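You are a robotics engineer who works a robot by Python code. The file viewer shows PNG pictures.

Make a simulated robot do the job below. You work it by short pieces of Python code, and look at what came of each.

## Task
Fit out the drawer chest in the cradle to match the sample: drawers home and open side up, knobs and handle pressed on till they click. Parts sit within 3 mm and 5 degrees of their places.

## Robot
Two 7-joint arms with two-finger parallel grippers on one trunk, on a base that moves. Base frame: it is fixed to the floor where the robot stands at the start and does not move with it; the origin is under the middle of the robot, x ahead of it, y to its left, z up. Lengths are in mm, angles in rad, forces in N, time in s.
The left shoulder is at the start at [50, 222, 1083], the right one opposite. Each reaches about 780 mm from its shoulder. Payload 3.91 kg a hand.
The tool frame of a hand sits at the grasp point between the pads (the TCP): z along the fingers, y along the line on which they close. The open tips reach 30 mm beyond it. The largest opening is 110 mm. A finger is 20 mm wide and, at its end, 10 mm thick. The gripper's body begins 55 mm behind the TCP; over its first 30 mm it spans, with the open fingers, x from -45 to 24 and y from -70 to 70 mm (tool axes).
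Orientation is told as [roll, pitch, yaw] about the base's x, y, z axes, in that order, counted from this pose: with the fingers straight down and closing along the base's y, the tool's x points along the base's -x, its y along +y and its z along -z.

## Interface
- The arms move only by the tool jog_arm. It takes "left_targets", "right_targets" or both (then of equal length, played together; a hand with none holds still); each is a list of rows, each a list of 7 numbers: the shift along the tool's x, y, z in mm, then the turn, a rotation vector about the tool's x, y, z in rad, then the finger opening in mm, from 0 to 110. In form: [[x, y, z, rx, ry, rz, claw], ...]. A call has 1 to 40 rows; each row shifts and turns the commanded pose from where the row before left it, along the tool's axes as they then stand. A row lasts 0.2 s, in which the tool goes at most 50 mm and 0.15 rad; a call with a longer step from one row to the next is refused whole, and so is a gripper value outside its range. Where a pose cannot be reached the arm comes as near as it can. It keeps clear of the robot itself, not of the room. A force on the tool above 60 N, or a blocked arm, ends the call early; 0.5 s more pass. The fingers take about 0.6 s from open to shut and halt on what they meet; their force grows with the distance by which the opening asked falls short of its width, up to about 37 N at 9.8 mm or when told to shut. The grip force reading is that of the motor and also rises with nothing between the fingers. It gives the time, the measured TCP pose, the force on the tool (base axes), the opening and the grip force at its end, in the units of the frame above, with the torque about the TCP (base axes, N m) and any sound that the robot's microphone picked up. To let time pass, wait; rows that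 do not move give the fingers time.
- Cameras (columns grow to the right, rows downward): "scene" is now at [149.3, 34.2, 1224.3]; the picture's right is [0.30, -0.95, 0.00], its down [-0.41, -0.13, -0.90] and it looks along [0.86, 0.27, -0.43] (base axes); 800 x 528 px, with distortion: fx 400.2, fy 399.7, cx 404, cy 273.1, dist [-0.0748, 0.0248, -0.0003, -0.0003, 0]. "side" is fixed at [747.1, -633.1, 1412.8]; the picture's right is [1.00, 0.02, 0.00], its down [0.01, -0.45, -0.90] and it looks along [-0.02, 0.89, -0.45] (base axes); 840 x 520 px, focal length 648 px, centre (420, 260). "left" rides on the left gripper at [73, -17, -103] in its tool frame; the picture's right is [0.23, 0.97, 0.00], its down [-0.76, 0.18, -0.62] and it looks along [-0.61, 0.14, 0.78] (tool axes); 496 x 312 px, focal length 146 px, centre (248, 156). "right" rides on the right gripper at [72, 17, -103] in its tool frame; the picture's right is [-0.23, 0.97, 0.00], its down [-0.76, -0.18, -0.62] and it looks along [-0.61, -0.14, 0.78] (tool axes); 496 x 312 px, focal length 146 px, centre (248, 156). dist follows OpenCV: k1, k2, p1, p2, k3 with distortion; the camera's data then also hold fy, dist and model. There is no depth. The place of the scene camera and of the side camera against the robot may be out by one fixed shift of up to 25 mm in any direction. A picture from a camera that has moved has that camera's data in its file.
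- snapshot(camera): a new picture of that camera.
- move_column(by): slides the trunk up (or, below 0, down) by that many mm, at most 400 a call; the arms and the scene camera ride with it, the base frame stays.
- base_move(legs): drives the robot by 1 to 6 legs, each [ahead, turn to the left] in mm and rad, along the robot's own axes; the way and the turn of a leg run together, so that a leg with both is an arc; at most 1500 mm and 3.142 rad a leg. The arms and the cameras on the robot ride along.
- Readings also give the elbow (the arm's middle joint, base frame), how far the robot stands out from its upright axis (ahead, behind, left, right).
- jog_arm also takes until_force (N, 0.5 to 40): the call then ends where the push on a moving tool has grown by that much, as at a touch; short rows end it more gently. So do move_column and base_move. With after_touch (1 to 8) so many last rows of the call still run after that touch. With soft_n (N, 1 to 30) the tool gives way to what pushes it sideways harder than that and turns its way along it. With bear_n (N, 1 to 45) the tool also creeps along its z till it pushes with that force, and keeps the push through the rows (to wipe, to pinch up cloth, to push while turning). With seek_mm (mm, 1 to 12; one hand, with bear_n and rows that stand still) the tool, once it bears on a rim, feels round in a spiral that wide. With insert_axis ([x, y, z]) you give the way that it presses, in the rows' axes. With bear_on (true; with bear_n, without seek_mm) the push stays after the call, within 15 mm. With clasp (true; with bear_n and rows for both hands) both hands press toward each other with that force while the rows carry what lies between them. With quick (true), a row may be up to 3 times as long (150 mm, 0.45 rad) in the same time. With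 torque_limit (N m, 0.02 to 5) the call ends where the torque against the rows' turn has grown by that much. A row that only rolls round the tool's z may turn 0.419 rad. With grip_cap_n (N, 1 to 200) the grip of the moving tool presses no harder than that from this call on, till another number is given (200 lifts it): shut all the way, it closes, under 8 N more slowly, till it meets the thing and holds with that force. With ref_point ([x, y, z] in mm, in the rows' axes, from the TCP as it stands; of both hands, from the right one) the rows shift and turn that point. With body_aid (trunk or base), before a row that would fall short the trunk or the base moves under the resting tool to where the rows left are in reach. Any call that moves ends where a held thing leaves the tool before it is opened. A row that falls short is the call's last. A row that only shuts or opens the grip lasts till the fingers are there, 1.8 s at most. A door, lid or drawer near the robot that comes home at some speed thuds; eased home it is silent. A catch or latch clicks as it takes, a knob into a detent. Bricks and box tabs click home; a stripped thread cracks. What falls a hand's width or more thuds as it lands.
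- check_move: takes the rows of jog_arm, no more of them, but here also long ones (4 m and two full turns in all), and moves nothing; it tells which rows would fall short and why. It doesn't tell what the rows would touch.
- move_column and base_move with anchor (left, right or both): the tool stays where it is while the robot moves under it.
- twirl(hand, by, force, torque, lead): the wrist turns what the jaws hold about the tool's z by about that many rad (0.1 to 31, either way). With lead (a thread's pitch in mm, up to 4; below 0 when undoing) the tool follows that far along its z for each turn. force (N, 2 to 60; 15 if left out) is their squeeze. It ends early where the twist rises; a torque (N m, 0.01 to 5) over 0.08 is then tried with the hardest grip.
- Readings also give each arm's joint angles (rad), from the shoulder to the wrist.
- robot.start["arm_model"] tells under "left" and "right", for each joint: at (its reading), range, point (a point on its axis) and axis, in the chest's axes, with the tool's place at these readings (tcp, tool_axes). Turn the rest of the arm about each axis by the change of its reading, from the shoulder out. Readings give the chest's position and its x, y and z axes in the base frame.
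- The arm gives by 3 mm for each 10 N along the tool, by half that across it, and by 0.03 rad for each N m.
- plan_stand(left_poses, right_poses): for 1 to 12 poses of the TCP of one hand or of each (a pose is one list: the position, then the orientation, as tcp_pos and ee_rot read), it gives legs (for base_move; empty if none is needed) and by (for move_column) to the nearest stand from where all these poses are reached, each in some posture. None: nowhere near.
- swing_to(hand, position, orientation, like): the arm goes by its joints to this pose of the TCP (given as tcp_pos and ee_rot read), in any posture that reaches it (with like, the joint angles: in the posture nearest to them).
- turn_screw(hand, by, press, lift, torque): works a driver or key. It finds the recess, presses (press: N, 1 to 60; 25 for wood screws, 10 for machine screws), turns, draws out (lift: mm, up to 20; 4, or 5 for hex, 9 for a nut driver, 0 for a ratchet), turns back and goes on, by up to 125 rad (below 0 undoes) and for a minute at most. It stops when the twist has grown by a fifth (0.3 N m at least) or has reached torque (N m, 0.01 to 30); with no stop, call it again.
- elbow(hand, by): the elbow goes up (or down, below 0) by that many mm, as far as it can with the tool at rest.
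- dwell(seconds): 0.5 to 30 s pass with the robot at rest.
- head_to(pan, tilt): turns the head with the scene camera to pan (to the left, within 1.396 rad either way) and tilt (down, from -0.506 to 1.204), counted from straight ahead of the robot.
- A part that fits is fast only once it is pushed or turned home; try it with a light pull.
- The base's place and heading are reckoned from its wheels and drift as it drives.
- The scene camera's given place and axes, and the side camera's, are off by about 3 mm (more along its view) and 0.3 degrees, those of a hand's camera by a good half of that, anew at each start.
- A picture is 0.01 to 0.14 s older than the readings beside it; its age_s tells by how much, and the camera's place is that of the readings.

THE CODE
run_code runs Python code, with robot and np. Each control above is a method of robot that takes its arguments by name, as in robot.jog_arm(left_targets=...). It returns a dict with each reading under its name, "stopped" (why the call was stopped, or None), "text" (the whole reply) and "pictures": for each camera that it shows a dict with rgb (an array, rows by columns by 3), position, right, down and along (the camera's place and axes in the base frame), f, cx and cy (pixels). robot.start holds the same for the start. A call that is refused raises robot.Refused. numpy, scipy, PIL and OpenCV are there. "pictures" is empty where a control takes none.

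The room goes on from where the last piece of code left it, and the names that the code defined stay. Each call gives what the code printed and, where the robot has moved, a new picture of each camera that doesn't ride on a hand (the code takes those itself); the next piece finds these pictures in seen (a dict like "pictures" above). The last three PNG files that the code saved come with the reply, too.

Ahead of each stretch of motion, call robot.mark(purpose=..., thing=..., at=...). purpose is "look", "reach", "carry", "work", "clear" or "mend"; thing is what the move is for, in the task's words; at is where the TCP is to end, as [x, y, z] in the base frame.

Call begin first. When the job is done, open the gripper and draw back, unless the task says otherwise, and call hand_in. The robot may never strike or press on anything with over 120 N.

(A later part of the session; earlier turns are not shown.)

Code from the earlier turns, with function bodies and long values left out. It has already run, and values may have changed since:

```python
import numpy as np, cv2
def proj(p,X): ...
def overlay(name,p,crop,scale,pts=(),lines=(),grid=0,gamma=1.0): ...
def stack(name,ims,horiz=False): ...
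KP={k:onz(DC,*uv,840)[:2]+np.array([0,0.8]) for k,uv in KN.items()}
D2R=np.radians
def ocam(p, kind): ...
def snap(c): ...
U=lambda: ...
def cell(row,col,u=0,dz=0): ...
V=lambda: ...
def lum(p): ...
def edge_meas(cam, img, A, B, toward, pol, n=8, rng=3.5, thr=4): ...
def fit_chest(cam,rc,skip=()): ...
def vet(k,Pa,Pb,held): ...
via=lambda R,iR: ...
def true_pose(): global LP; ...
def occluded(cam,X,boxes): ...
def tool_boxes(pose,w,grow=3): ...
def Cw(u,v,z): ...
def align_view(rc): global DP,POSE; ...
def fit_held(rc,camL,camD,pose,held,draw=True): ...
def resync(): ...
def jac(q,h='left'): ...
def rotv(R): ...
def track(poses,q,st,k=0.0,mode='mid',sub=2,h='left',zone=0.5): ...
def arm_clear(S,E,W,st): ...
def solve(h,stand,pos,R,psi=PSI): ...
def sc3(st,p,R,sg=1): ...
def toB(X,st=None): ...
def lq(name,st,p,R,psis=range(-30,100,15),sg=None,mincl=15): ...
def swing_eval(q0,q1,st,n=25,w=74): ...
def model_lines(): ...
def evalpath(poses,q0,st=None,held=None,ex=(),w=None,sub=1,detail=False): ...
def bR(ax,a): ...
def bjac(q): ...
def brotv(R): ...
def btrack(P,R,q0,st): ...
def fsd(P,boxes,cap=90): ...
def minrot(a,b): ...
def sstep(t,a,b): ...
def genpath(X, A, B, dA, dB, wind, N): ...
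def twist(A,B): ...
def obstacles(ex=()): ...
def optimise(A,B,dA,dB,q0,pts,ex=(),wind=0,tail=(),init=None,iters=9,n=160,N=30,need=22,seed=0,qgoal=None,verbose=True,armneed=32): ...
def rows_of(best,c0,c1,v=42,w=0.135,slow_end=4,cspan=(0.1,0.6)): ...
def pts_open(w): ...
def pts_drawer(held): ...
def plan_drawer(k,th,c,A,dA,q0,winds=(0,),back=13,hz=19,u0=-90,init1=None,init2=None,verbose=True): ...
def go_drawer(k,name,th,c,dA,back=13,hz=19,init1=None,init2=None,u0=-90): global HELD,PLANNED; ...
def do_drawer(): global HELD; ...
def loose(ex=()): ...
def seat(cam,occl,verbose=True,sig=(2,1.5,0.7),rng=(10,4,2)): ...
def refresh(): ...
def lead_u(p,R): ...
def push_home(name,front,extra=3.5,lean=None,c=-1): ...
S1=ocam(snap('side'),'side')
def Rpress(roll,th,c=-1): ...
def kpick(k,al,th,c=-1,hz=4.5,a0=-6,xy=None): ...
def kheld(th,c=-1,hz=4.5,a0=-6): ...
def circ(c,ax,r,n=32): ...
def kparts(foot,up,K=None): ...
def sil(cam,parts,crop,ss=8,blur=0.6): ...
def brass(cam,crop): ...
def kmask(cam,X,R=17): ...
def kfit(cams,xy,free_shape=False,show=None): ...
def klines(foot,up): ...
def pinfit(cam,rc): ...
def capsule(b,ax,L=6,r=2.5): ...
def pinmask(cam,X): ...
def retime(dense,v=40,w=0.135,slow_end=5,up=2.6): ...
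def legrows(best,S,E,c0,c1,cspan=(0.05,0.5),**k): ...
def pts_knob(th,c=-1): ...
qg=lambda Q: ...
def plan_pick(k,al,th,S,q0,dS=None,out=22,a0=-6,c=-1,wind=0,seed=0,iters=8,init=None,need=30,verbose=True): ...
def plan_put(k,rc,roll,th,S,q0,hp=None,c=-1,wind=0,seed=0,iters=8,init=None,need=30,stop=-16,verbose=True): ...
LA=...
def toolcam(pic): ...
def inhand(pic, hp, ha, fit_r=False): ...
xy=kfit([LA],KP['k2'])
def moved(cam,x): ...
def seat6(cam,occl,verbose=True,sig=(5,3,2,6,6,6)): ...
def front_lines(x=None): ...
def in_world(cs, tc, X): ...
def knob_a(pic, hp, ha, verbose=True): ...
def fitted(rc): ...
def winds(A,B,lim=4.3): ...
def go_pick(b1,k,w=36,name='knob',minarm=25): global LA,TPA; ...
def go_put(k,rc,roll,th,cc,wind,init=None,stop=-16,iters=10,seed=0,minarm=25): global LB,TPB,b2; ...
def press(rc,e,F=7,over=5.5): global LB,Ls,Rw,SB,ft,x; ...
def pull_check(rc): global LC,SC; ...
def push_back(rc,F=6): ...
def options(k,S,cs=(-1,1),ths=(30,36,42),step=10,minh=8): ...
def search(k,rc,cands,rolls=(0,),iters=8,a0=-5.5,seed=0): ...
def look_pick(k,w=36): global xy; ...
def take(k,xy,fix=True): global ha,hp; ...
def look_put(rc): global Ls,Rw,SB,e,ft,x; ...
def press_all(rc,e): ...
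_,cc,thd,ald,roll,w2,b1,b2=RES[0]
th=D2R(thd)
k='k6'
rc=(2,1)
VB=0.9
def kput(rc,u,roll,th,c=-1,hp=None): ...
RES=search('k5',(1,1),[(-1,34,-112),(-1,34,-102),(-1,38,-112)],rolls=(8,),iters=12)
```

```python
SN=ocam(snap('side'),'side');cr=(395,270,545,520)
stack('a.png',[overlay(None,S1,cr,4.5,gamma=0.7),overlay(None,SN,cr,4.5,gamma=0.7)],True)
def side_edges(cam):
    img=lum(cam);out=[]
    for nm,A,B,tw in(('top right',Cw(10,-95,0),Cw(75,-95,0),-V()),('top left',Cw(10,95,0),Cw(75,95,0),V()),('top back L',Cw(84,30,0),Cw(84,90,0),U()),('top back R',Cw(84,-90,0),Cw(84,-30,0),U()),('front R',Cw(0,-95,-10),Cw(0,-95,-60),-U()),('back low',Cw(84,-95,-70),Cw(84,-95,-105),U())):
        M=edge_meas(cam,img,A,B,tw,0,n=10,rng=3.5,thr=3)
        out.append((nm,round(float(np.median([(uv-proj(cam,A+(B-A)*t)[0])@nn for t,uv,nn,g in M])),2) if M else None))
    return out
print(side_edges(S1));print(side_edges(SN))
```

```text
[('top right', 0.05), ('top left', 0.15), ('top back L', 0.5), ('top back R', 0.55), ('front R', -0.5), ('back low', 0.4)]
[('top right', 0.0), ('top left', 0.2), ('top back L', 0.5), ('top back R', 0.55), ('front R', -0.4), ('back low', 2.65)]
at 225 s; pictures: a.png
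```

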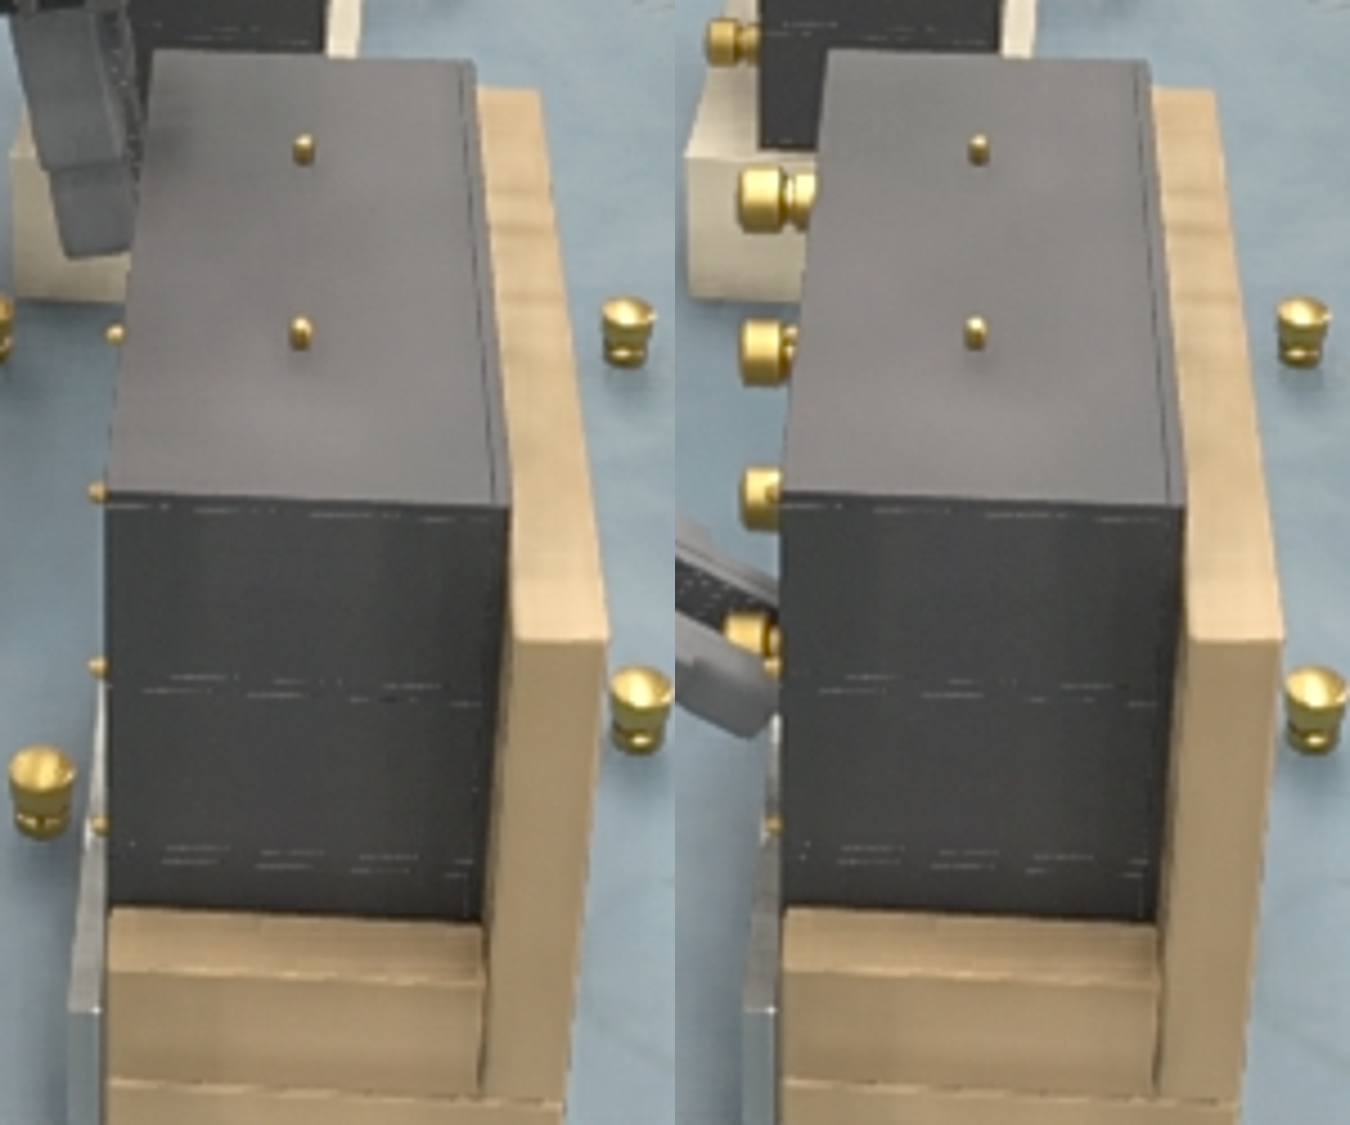

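```python
_,cc,thd,ald,roll,w2,b1,b2=RES[1];th=D2R(thd);k='k5';rc=(1,1)
if go_pick(b1,k,36): look_pick(k)
```

```text
rows 26 err 0.0 margin 0.27 (j6) arm 53 hand 8 dq 0.25 q [1.23, 1.28, -2.16, 0.78, 1.61, -1.13, -1.0]
   arm  [90, 89, 92, 97, 104, 112, 121, 131, 136, 132, 127, 122, 118, 113, 108, 105, 103, 101, 98, 94, 89, 81, 74, 66, 58, 53]
   hand [8, 27, 58, 80, 92, 94, 90, 80, 68, 61, 57, 54, 63, 52, 48, 47, 40, 61, 85, 106, 123, 101, 71, 53, 49, 49]
check: every row is in reach
t 225.2 | tcp_pos [718.2, -63.0, 926.1] | force [-0.4, 0.2, 0.1] | grip_width 35.6 | joint angles [1.536, 0.335, -2.203, 1.48, 0.939, -1.696, 2.347] | elbow [697.5, 117.9, 1202.7]
   >>  {'left_mean force': [-0.34, 0.01, -0.12]}
t 230.9 | tcp_pos [1039.2, 400.2, 854.1] | force [-0.2, -0.2, -0.4] | grip_width 35.6 | joint angles [1.196, 1.293, -2.1, 0.782, 1.576, -1.145, -1.0] | elbow [796.2, 382.1, 1180.1]
   reading-cmd [0.9 2.1 0.3] 0.003
   cam pose - cmd [ 0.84 -0.01  1.41]
knob seen at [1041.45  409.23] was [1040.61  409.09] in tool [-10.95  -0.09  36.52] nominal [-10.2    0.    35.29]
at 231 s; pictures: scene, side, a.png
```

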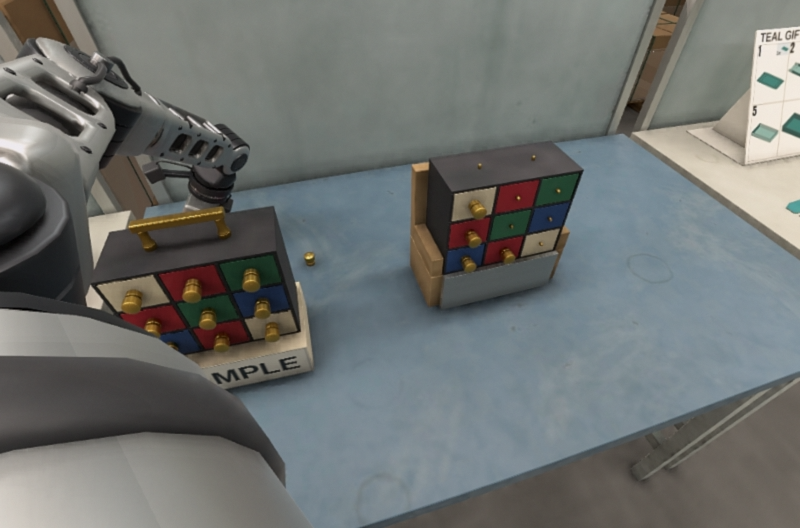

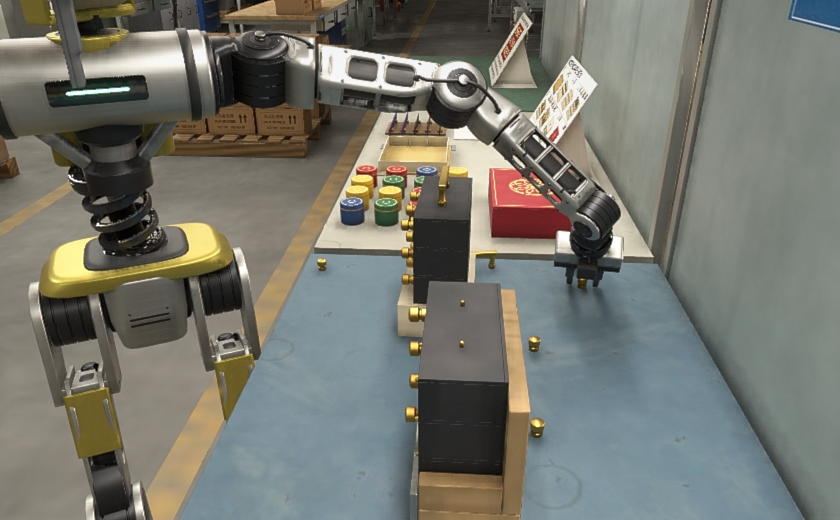

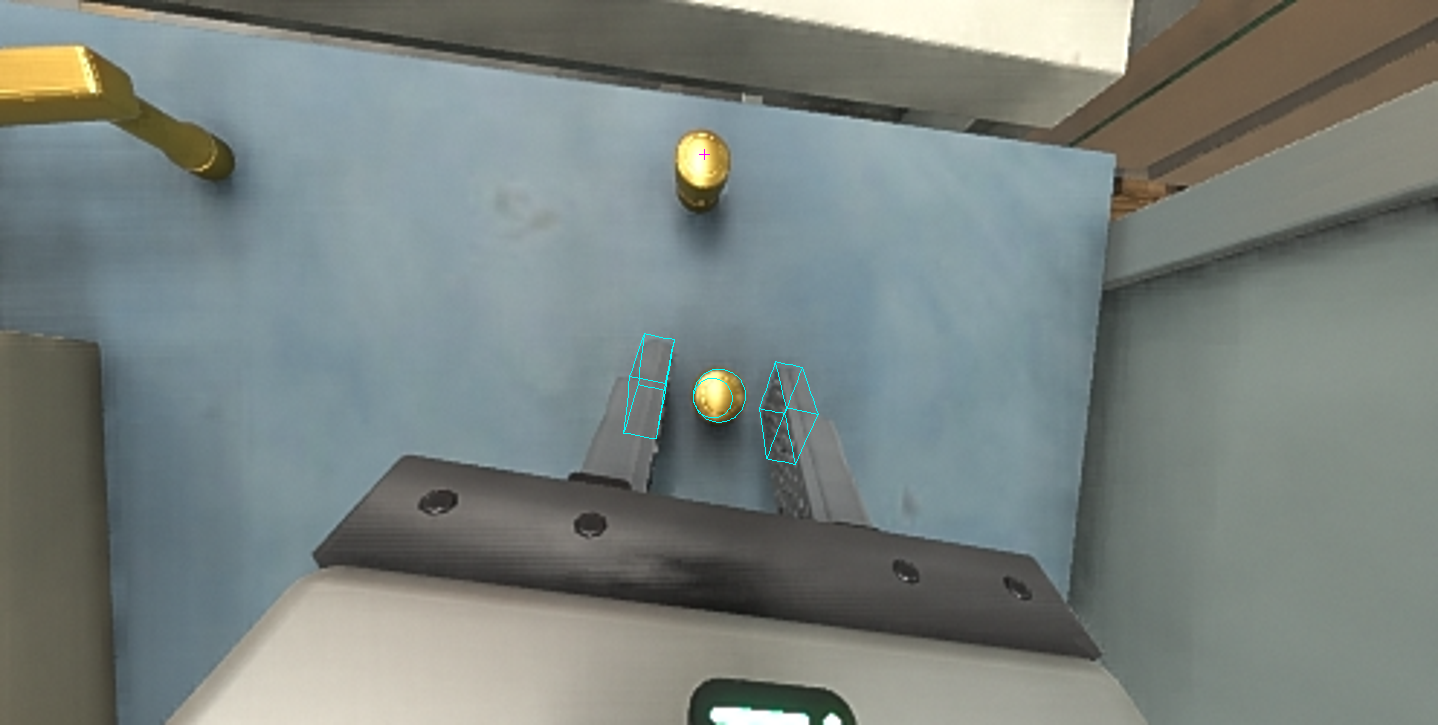

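```python
HL5=LA;KP['k4']=kfit([LA],KP['k4']);print('k4',KP['k4'])
take(k,xy)
if go_put(k,rc,D2R(roll),th,cc,w2,init=(b2['x'][2:5],b2['x'][5:8])): look_put(rc)
```

```text
k4 [1037.97  484.86]
t 231.4 | tcp_pos [1039.2, 400.2, 854.1] | force [0.3, -0.3, 0.2] | grip_width 16.8 | joint angles [1.196, 1.293, -2.1, 0.784, 1.576, -1.145, -0.998] | elbow [796.2, 382.1, 1180.1]
   >>  {'left_mean force': [0.16, 0.12, -0.03]}
held [-10.63   0.    36.05] [-0.56 -0.    0.83]
cost 43 T 37 margin 0.25 arm 66 hand slack 1 err 0.0 |q6| 1.24 [1.7, 0.32, -2.28, 1.56, 1.07, -1.68, 2.35]
rows 28 err 0.0 margin 0.26 (j6) arm 61 hand 11 dq 0.23 q [1.7, 0.29, -2.27, 1.58, 1.1, -1.71, 2.38]
   arm  [61, 71, 83, 91, 97, 102, 106, 109, 112, 113, 116, 119, 122, 125, 129, 134, 132, 124, 116, 110, 104, 98, 93, 89, 86, 85, 87, 88]
   hand [50, 70, 107, 126, 111, 94, 75, 67, 62, 67, 59, 44, 41, 31, 41, 55, 74, 90, 99, 98, 92, 82, 71, 59, 47, 34, 19, 11]
check: every row is in reach
t 237.5 | tcp_pos [700.9, -62.8, 971.4] | force [-0.1, -0.5, -0.2] | grip_width 16.8 | joint angles [1.707, 0.284, -2.286, 1.585, 1.107, -1.7, 2.398] | elbow [685.9, 108.8, 1252.5]
   reading-cmd [ 1.7  1.3 -1.3] 0.003
seated by [-4.11 -1.5  -0.77 -0.42  2.29 -3.18] drawer dv [ 0.   0.  -0.   0.  -1.4 -0.8  0.8  0.5  0.2] grow 0.46 n 142 rms 0.29
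foot from pin [-17.64   2.09  -2.1 ] by reading [-11.83   2.17  -1.26] axis [ 1. -0.  0.]
at 237 s; pictures: scene, side, a.png
```

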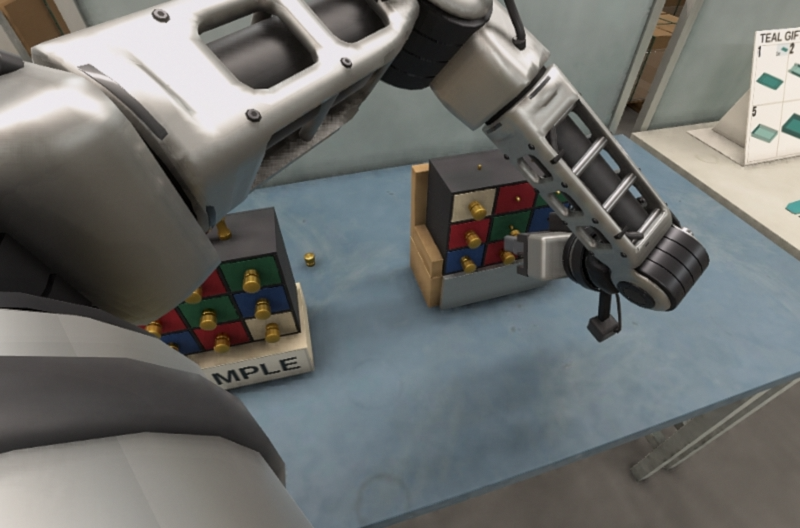

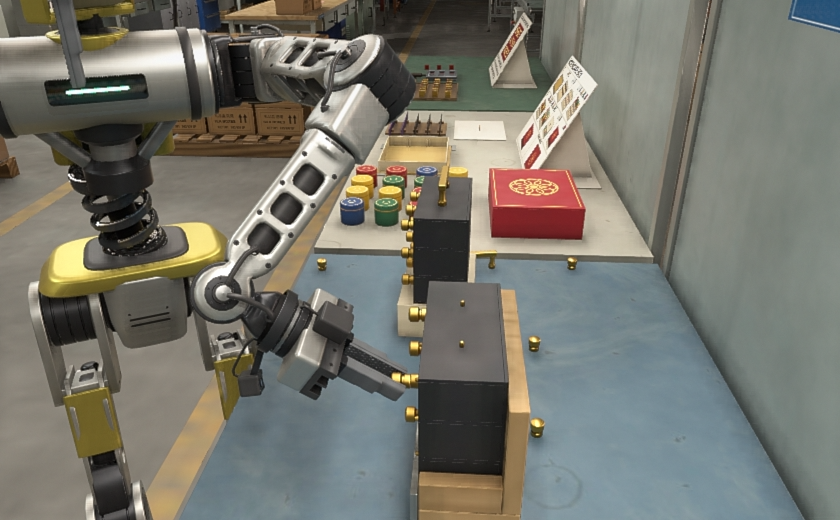

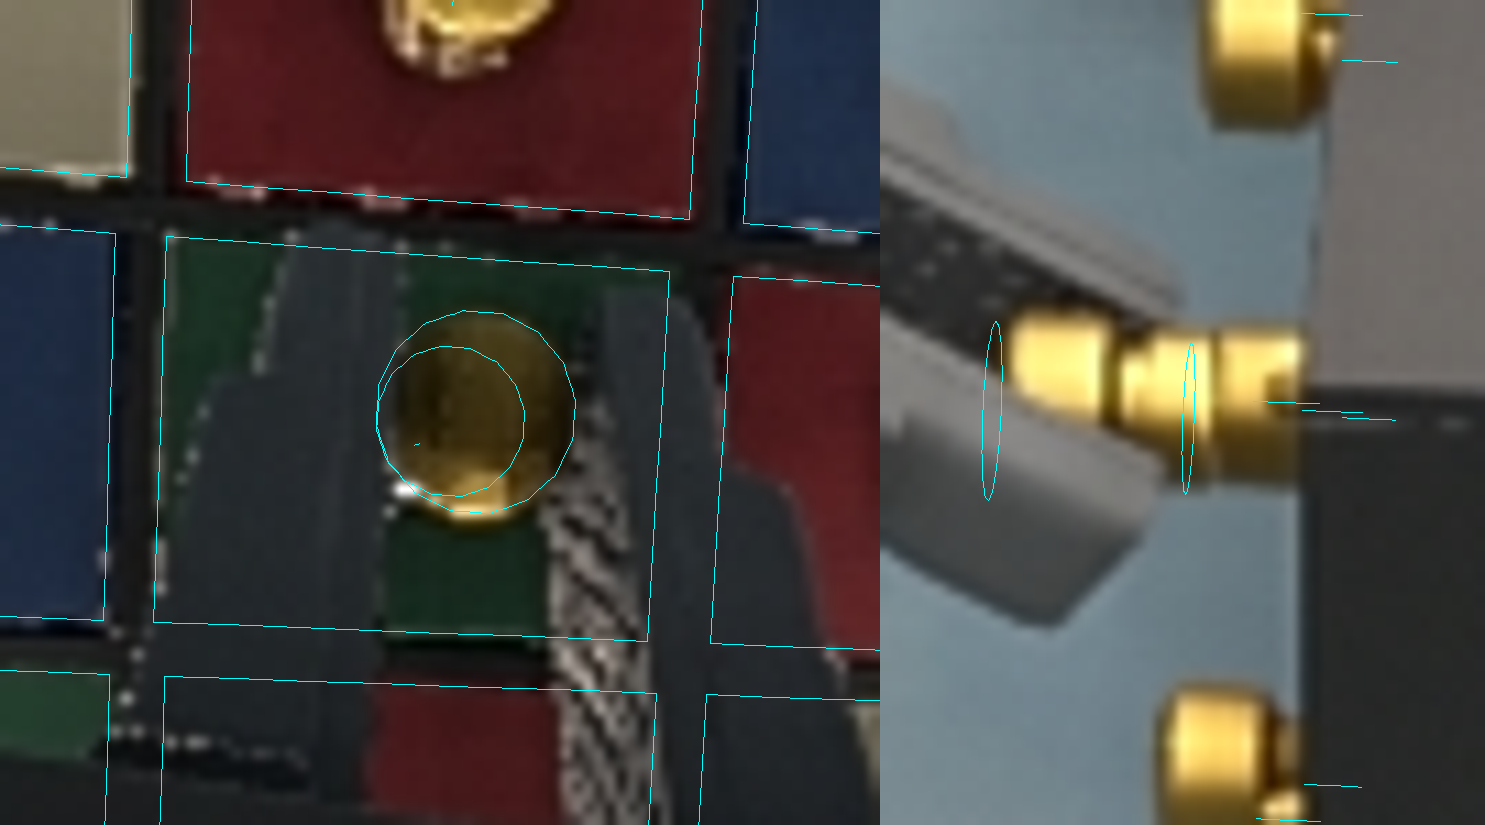

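```python
press_all(rc,(-16.6,1.2,-1.5))
```

```text
t 239.8 | tcp_pos [714.9, -65.3, 974.0] | force [-3.4, 1.9, -0.2] | grip_width 16.8 | joint angles [1.73, 0.304, -2.311, 1.567, 1.112, -1.658, 2.363] | elbow [689.5, 112.3, 1257.2]
   >> stopped in row 8 (left hand): the force on the tool changed by as much as was asked; the commanded pose now lies on the row's line, as far along as the tool got {'heard': 'snap'}
   reading-cmd [ 0.1  0.9 -0.2] 0.004
went [15.77 -1.2   1.5 ] of 16.6 heard: snap
foot from pin [-1.76 -1.53 -0.03]
t 240.6 | tcp_pos [711.8, -64.1, 974.5] | force [-0.7, -0.9, -0.7] | grip_width 16.5 | joint angles [1.728, 0.298, -2.306, 1.571, 1.114, -1.665, 2.37] | elbow [688.6, 113.2, 1255.4]
   reading-cmd [0.9 1.9 0.3] 0.003
at 241 s; pictures: scene, side, a.png
```

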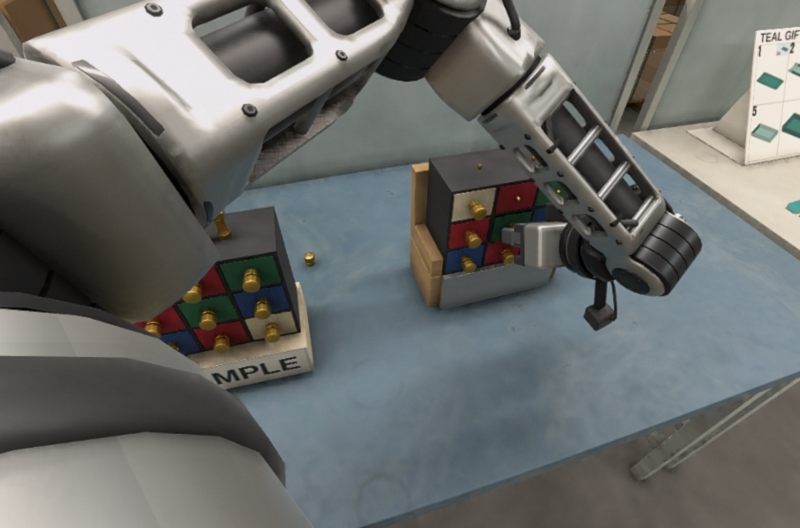

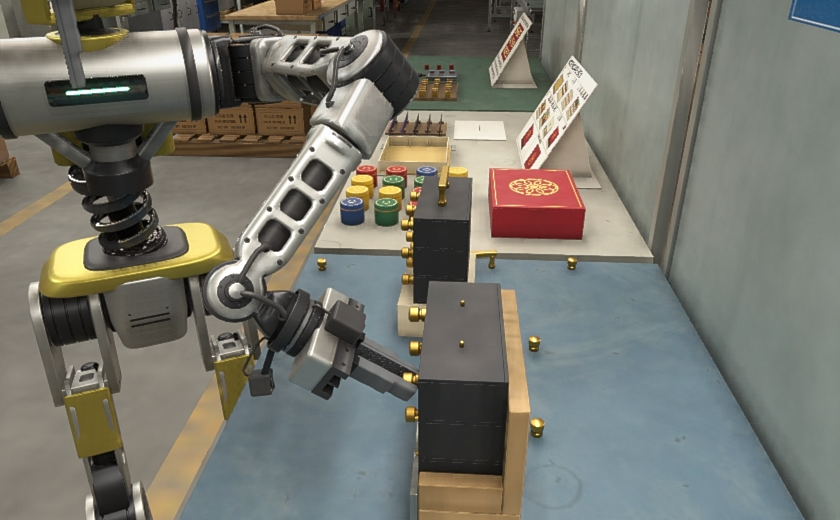

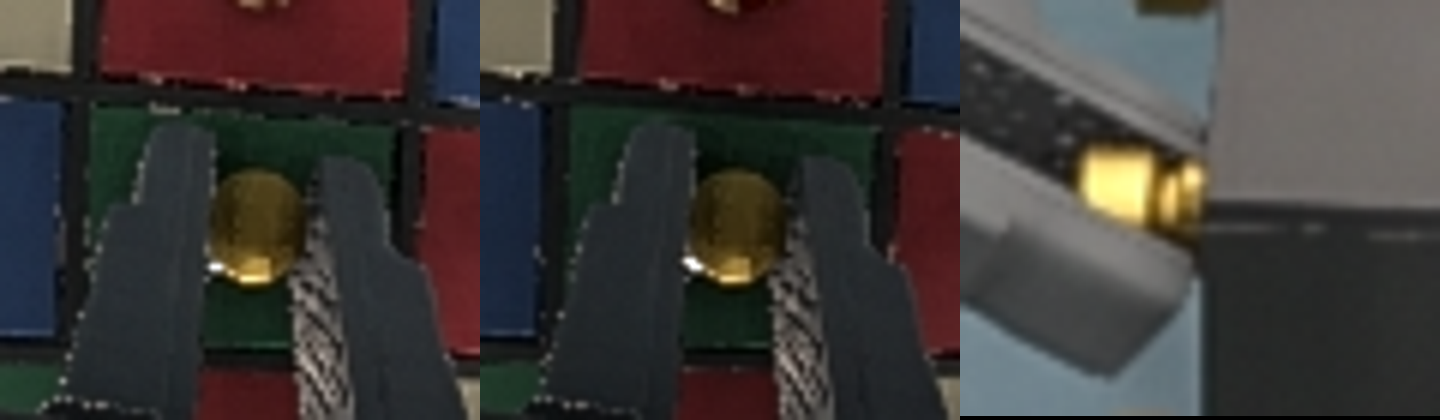

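```python
r=push_back(rc);fitted(rc)
RES=search('k4',(0,1),[(-1,36,-110),(-1,36,-100),(-1,39,-105)],rolls=(5,),iters=12)
```

```text
t 242.0 | tcp_pos [714.3, -64.8, 973.3] | force [-0.8, -0.4, -0.9] | grip_width 16.8 | joint angles [1.724, 0.302, -2.307, 1.569, 1.103, -1.667, 2.37] | elbow [691.8, 115.8, 1255.1]
   >> stopped in row 4 (left hand): the force on the tool changed by as much as was asked; the commanded pose now lies on the row's line, as far along as the tool got {}
   reading-cmd [ 0.1  1.4 -0.9] 0.005
pushed back 3.3709504176241625
k4 -1 36 -110 w 0 cost 41 T 41 margin 0.26 arm 54 hand slack 2 err 0.0 |q6| 0.98 [1.2, 1.48, -2.17, 0.96, 1.45, -0.98, -1.04]
     roll 5 w 0 cost 55 T 41 margin 0.20 arm 66 hand slack 1 err 0.0 |q6| 1.10 [1.82, 0.4, -2.23, 1.66, 1.12, -1.7, 2.33]
k4 -1 36 -100 w 0 cost 40 T 40 margin 0.26 arm 52 hand slack 2 err 0.0 |q6| 1.05 [1.14, 1.38, -2.17, 0.79, 1.64, -1.05, -1.04]
     roll 5 w 0 cost 50 T 39 margin 0.21 arm 66 hand slack 2 err 0.0 |q6| 1.16 [1.83, 0.39, -2.24, 1.66, 1.12, -1.69, 2.33]
k4 -1 39 -105 w 0 cost 41 T 41 margin 0.30 arm 51 hand slack 2 err 0.0 |q6| 1.05 [1.15, 1.41, -2.16, 0.88, 1.49, -1.05, -0.99]
     roll 5 w 0 cost 54 T 38 margin 0.19 arm 66 hand slack 2 err 0.0 |q6| 1.15 [1.79, 0.45, -2.15, 1.66, 1.1, -1.72, 2.28]
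[(90, -1, 36, -100, 5, 0), (95, -1, 39, -105, 5, 0), (96, -1, 36, -110, 5, 0)]
at 242 s; pictures: scene, side
```

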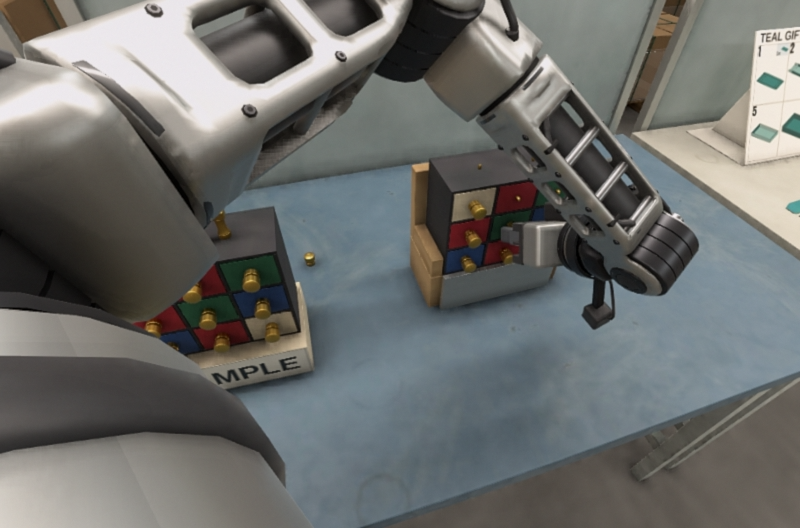

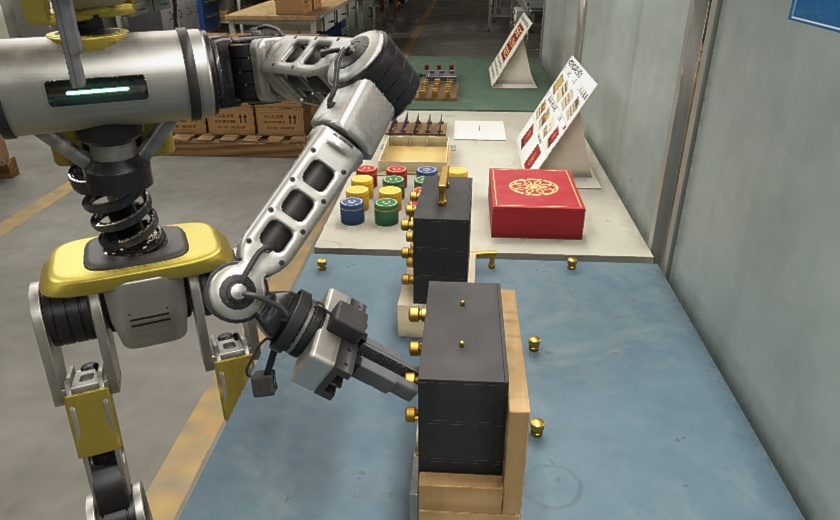

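```python
_,cc,thd,ald,roll,w2,b1,b2=RES[0];th=D2R(thd);k='k4';rc=(0,1);roll=0
if go_pick(b1,k,36): look_pick(k)
```

```text
rows 30 err 0.0 margin 0.26 (j6) arm 52 hand 8 dq 0.23 q [1.14, 1.38, -2.17, 0.79, 1.64, -1.05, -1.04]
   arm  [87, 84, 82, 83, 87, 93, 101, 111, 121, 131, 136, 130, 125, 121, 118, 115, 113, 111, 109, 106, 102, 96, 89, 82, 77, 75, 71, 66, 57, 52]
   hand [8, 30, 69, 105, 126, 136, 137, 130, 117, 93, 64, 45, 36, 28, 38, 52, 61, 65, 78, 92, 104, 118, 113, 106, 107, 116, 121, 107, 100, 97]
check: every row is in reach
t 242.6 | tcp_pos [714.9, -65.0, 973.6] | force [-0.6, -0.3, -1.1] | grip_width 35.5 | joint angles [1.724, 0.304, -2.309, 1.567, 1.103, -1.665, 2.368] | elbow [691.8, 115.8, 1255.1]
   >>  {'left_mean force': [-0.8, -0.02, 0.4]}
t 249.0 | tcp_pos [1038.5, 474.2, 853.0] | force [-0.2, -1.0, -1.1] | grip_width 35.5 | joint angles [1.011, 1.377, -2.004, 0.754, 1.604, -1.07, -1.054] | elbow [791.9, 406.7, 1177.5]
   reading-cmd [ 2.6  1.3 -0.5] 0.005
   cam pose - cmd [ 3.24 -0.37 -0.54]
knob seen at [1039.01  484.77] was [1037.97  484.86] in tool [-10.42  -2.32  34.62] nominal [-10.55   0.    35.16]
at 249 s; pictures: scene, side, a.png
```

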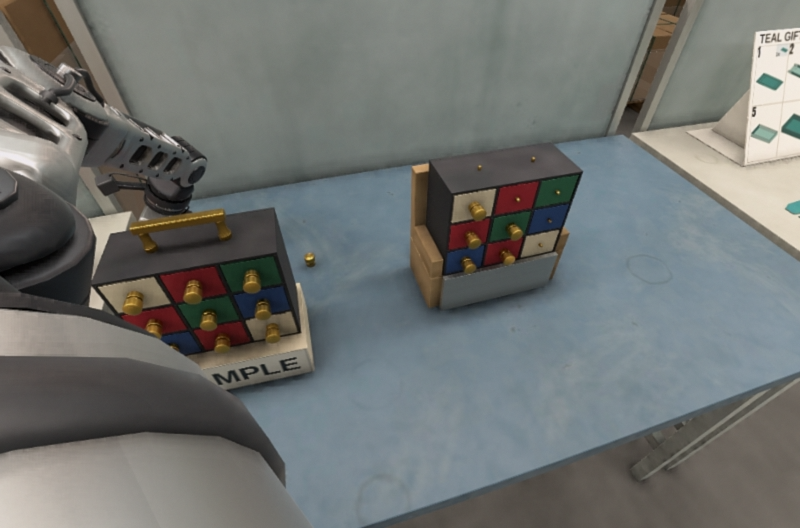

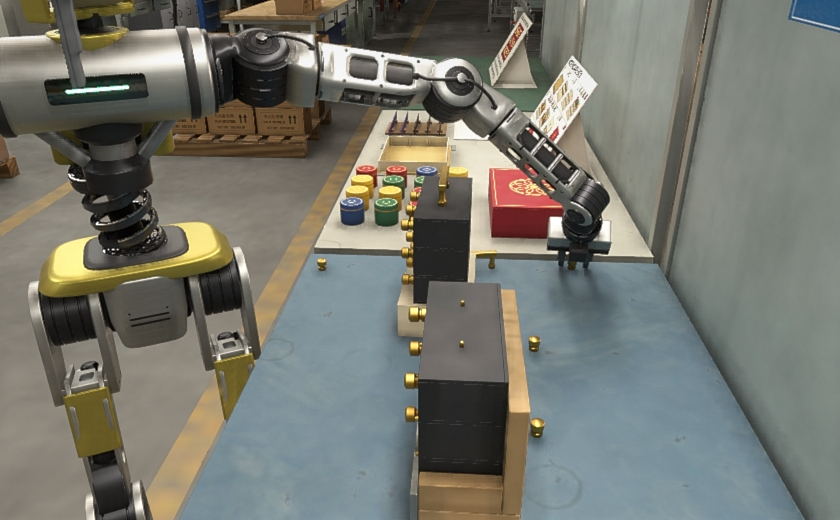

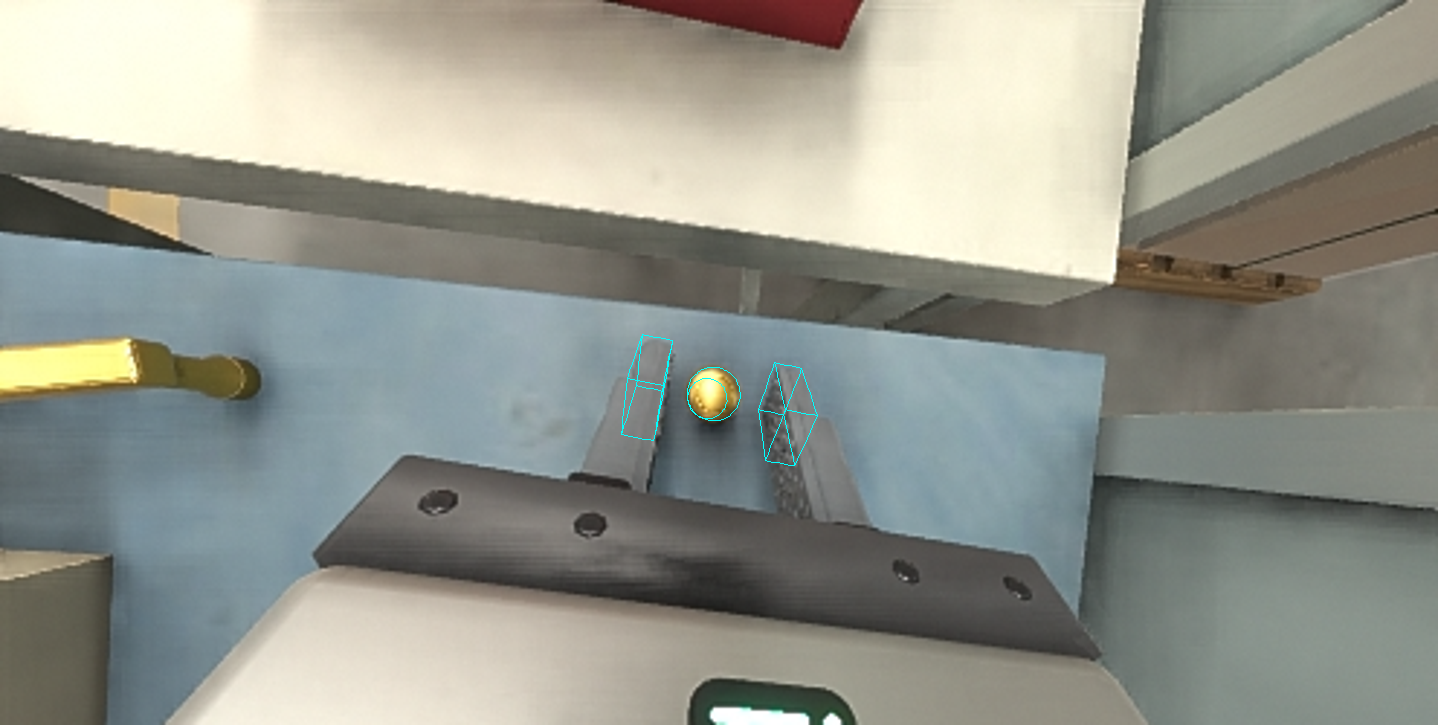

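```python
HL4=LA
take(k,xy)
if go_put(k,rc,D2R(roll),th,cc,w2,init=(b2['x'][2:5],b2['x'][5:8]),iters=12): look_put(rc)
```

```text
t 249.9 | tcp_pos [1035.5, 474.8, 853.4] | force [-0.4, 0.5, 0.1] | grip_width 16.4 | joint angles [1.019, 1.391, -2.004, 0.785, 1.585, -1.072, -1.033] | elbow [794.6, 413.8, 1185.8]
   >>  {'left_mean force': [-0.04, -0.33, 0.25]}
   reading-cmd [ 1.9  1.5 -0.1] 0.004
held [-10.48   0.    34.7 ] [-0.59 -0.    0.81]
cost 49 T 42 margin 0.23 arm 66 hand slack 2 err 0.0 |q6| 1.17 [1.83, 0.43, -2.23, 1.71, 1.07, -1.68, 2.42]
rows 32 err 0.0 margin 0.24 (j6) arm 60 hand 10 dq 0.22 q [1.82, 0.39, -2.22, 1.73, 1.09, -1.71, 2.46]
   arm  [60, 69, 76, 83, 89, 92, 96, 99, 102, 104, 105, 106, 108, 109, 111, 114, 117, 122, 130, 126, 117, 110, 104, 100, 96, 93, 91, 89, 90, 92, 94, 96]
   hand [101, 118, 122, 126, 117, 105, 90, 74, 63, 50, 54, 60, 56, 51, 38, 54, 65, 85, 113, 142, 166, 178, 174, 163, 148, 129, 106, 80, 56, 33, 17, 10]
check: every row is in reach
t 256.8 | tcp_pos [701.3, -59.8, 1020.1] | force [-0.2, -0.3, -0.3] | grip_width 16.4 | joint angles [1.827, 0.393, -2.222, 1.735, 1.094, -1.709, 2.454] | elbow [708.2, 132.9, 1284.9]
   reading-cmd [ 0.4  2.8 -1.3] 0.002
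seated by [-3.45 -1.34 -0.95 -0.01  0.76 -0.05] drawer dv [-0.3 -0.4  0.5  0.  -0.8 -0.6  0.5  0.6  0.5] grow 0.27 n 229 rms 0.22
foot from pin [-15.64   1.11  -1.61] by reading [-13.23   3.75  -1.29] axis [ 1. -0.  0.]
at 257 s; pictures: scene, side, a.png
```

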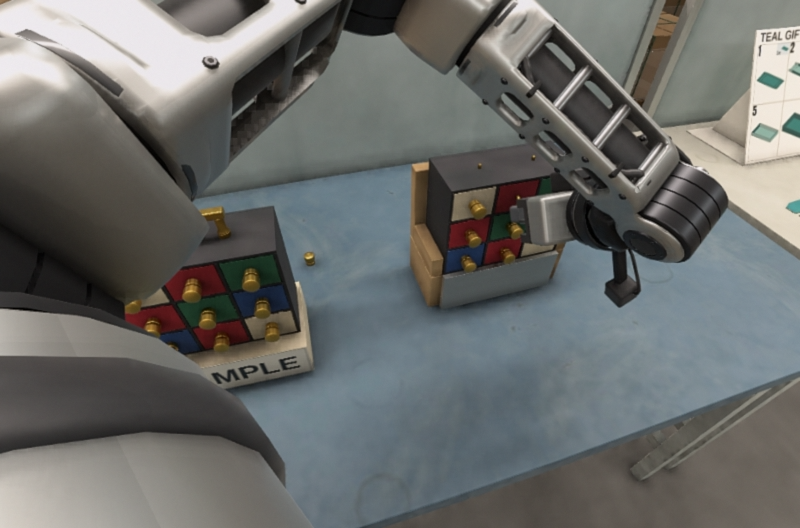

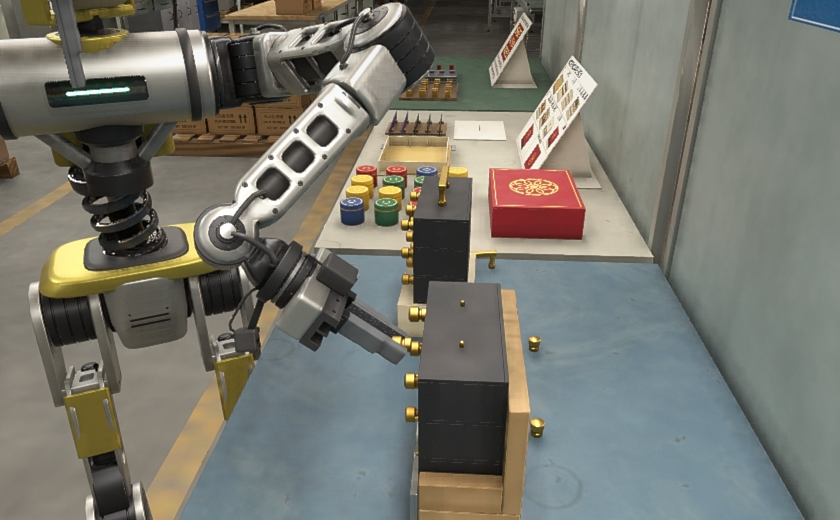

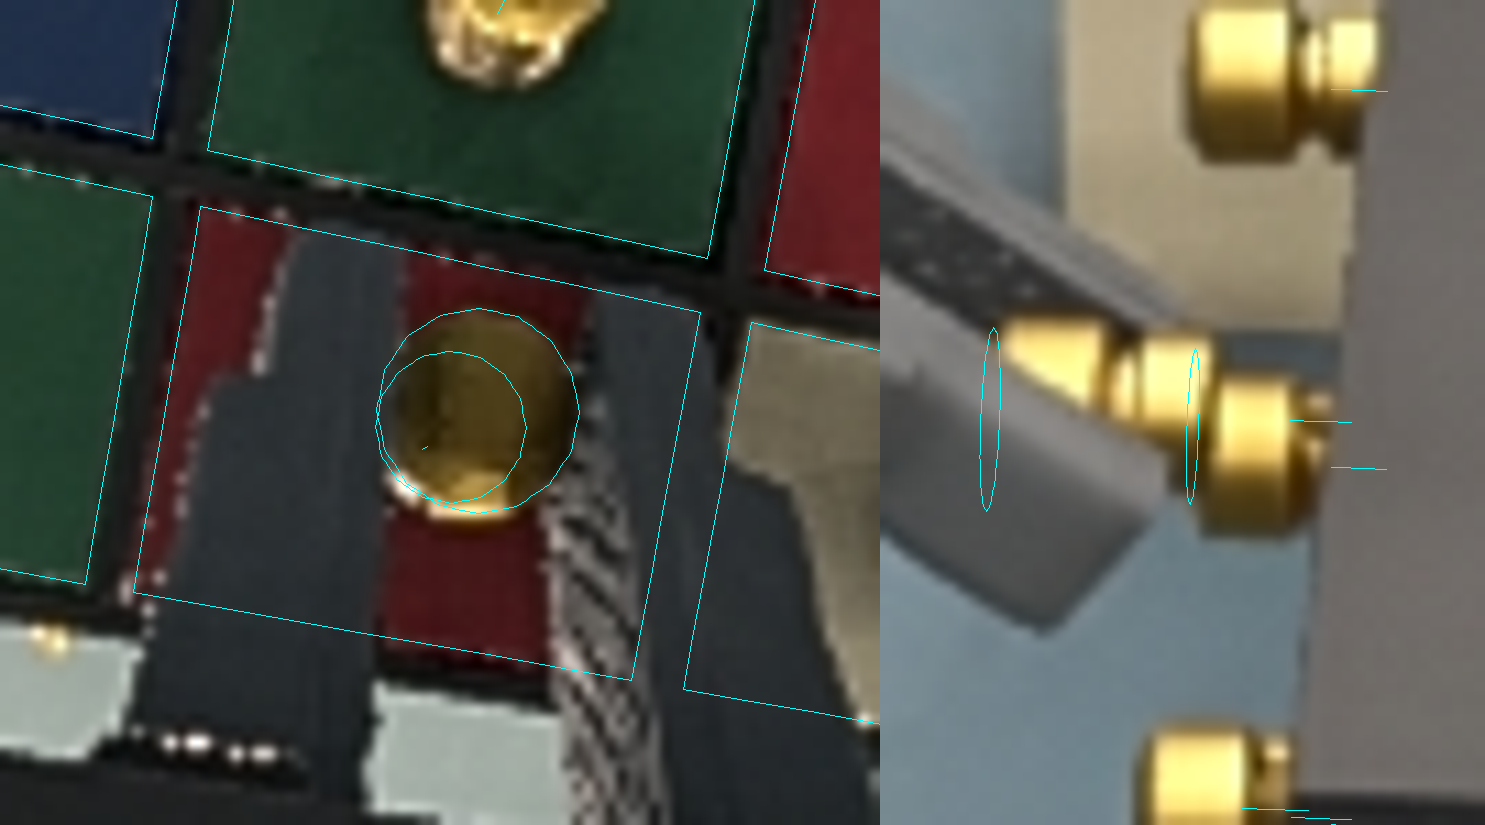

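```python
press_all(rc,(-15.2,0.7,-1.1))
```

```text
t 259.1 | tcp_pos [715.4, -62.2, 1022.7] | force [-0.8, -0.1, -0.4] | grip_width 16.4 | joint angles [1.831, 0.422, -2.227, 1.717, 1.077, -1.684, 2.414] | elbow [714.7, 142.1, 1285.2]
   >> stopped in row 8 (left hand): the force on the tool changed by as much as was asked; the commanded pose now lies on the row's line, as far along as the tool got {'heard': 'snap'}
   reading-cmd [0.1 2.  0.2] 0.006
went [14.48 -0.7   1.1 ] of 15.2 heard: snap
foot from pin [-1.06 -0.77 -0.36]
t 259.9 | tcp_pos [712.6, -62.9, 1021.2] | force [2.0, 0.8, 3.0] | grip_width 16.4 | joint angles [1.826, 0.412, -2.229, 1.721, 1.07, -1.698, 2.431] | elbow [712.9, 137.0, 1285.0]
   reading-cmd [ 1.3  1.  -1.3] 0.011
at 260 s; pictures: scene, side, a.png
```

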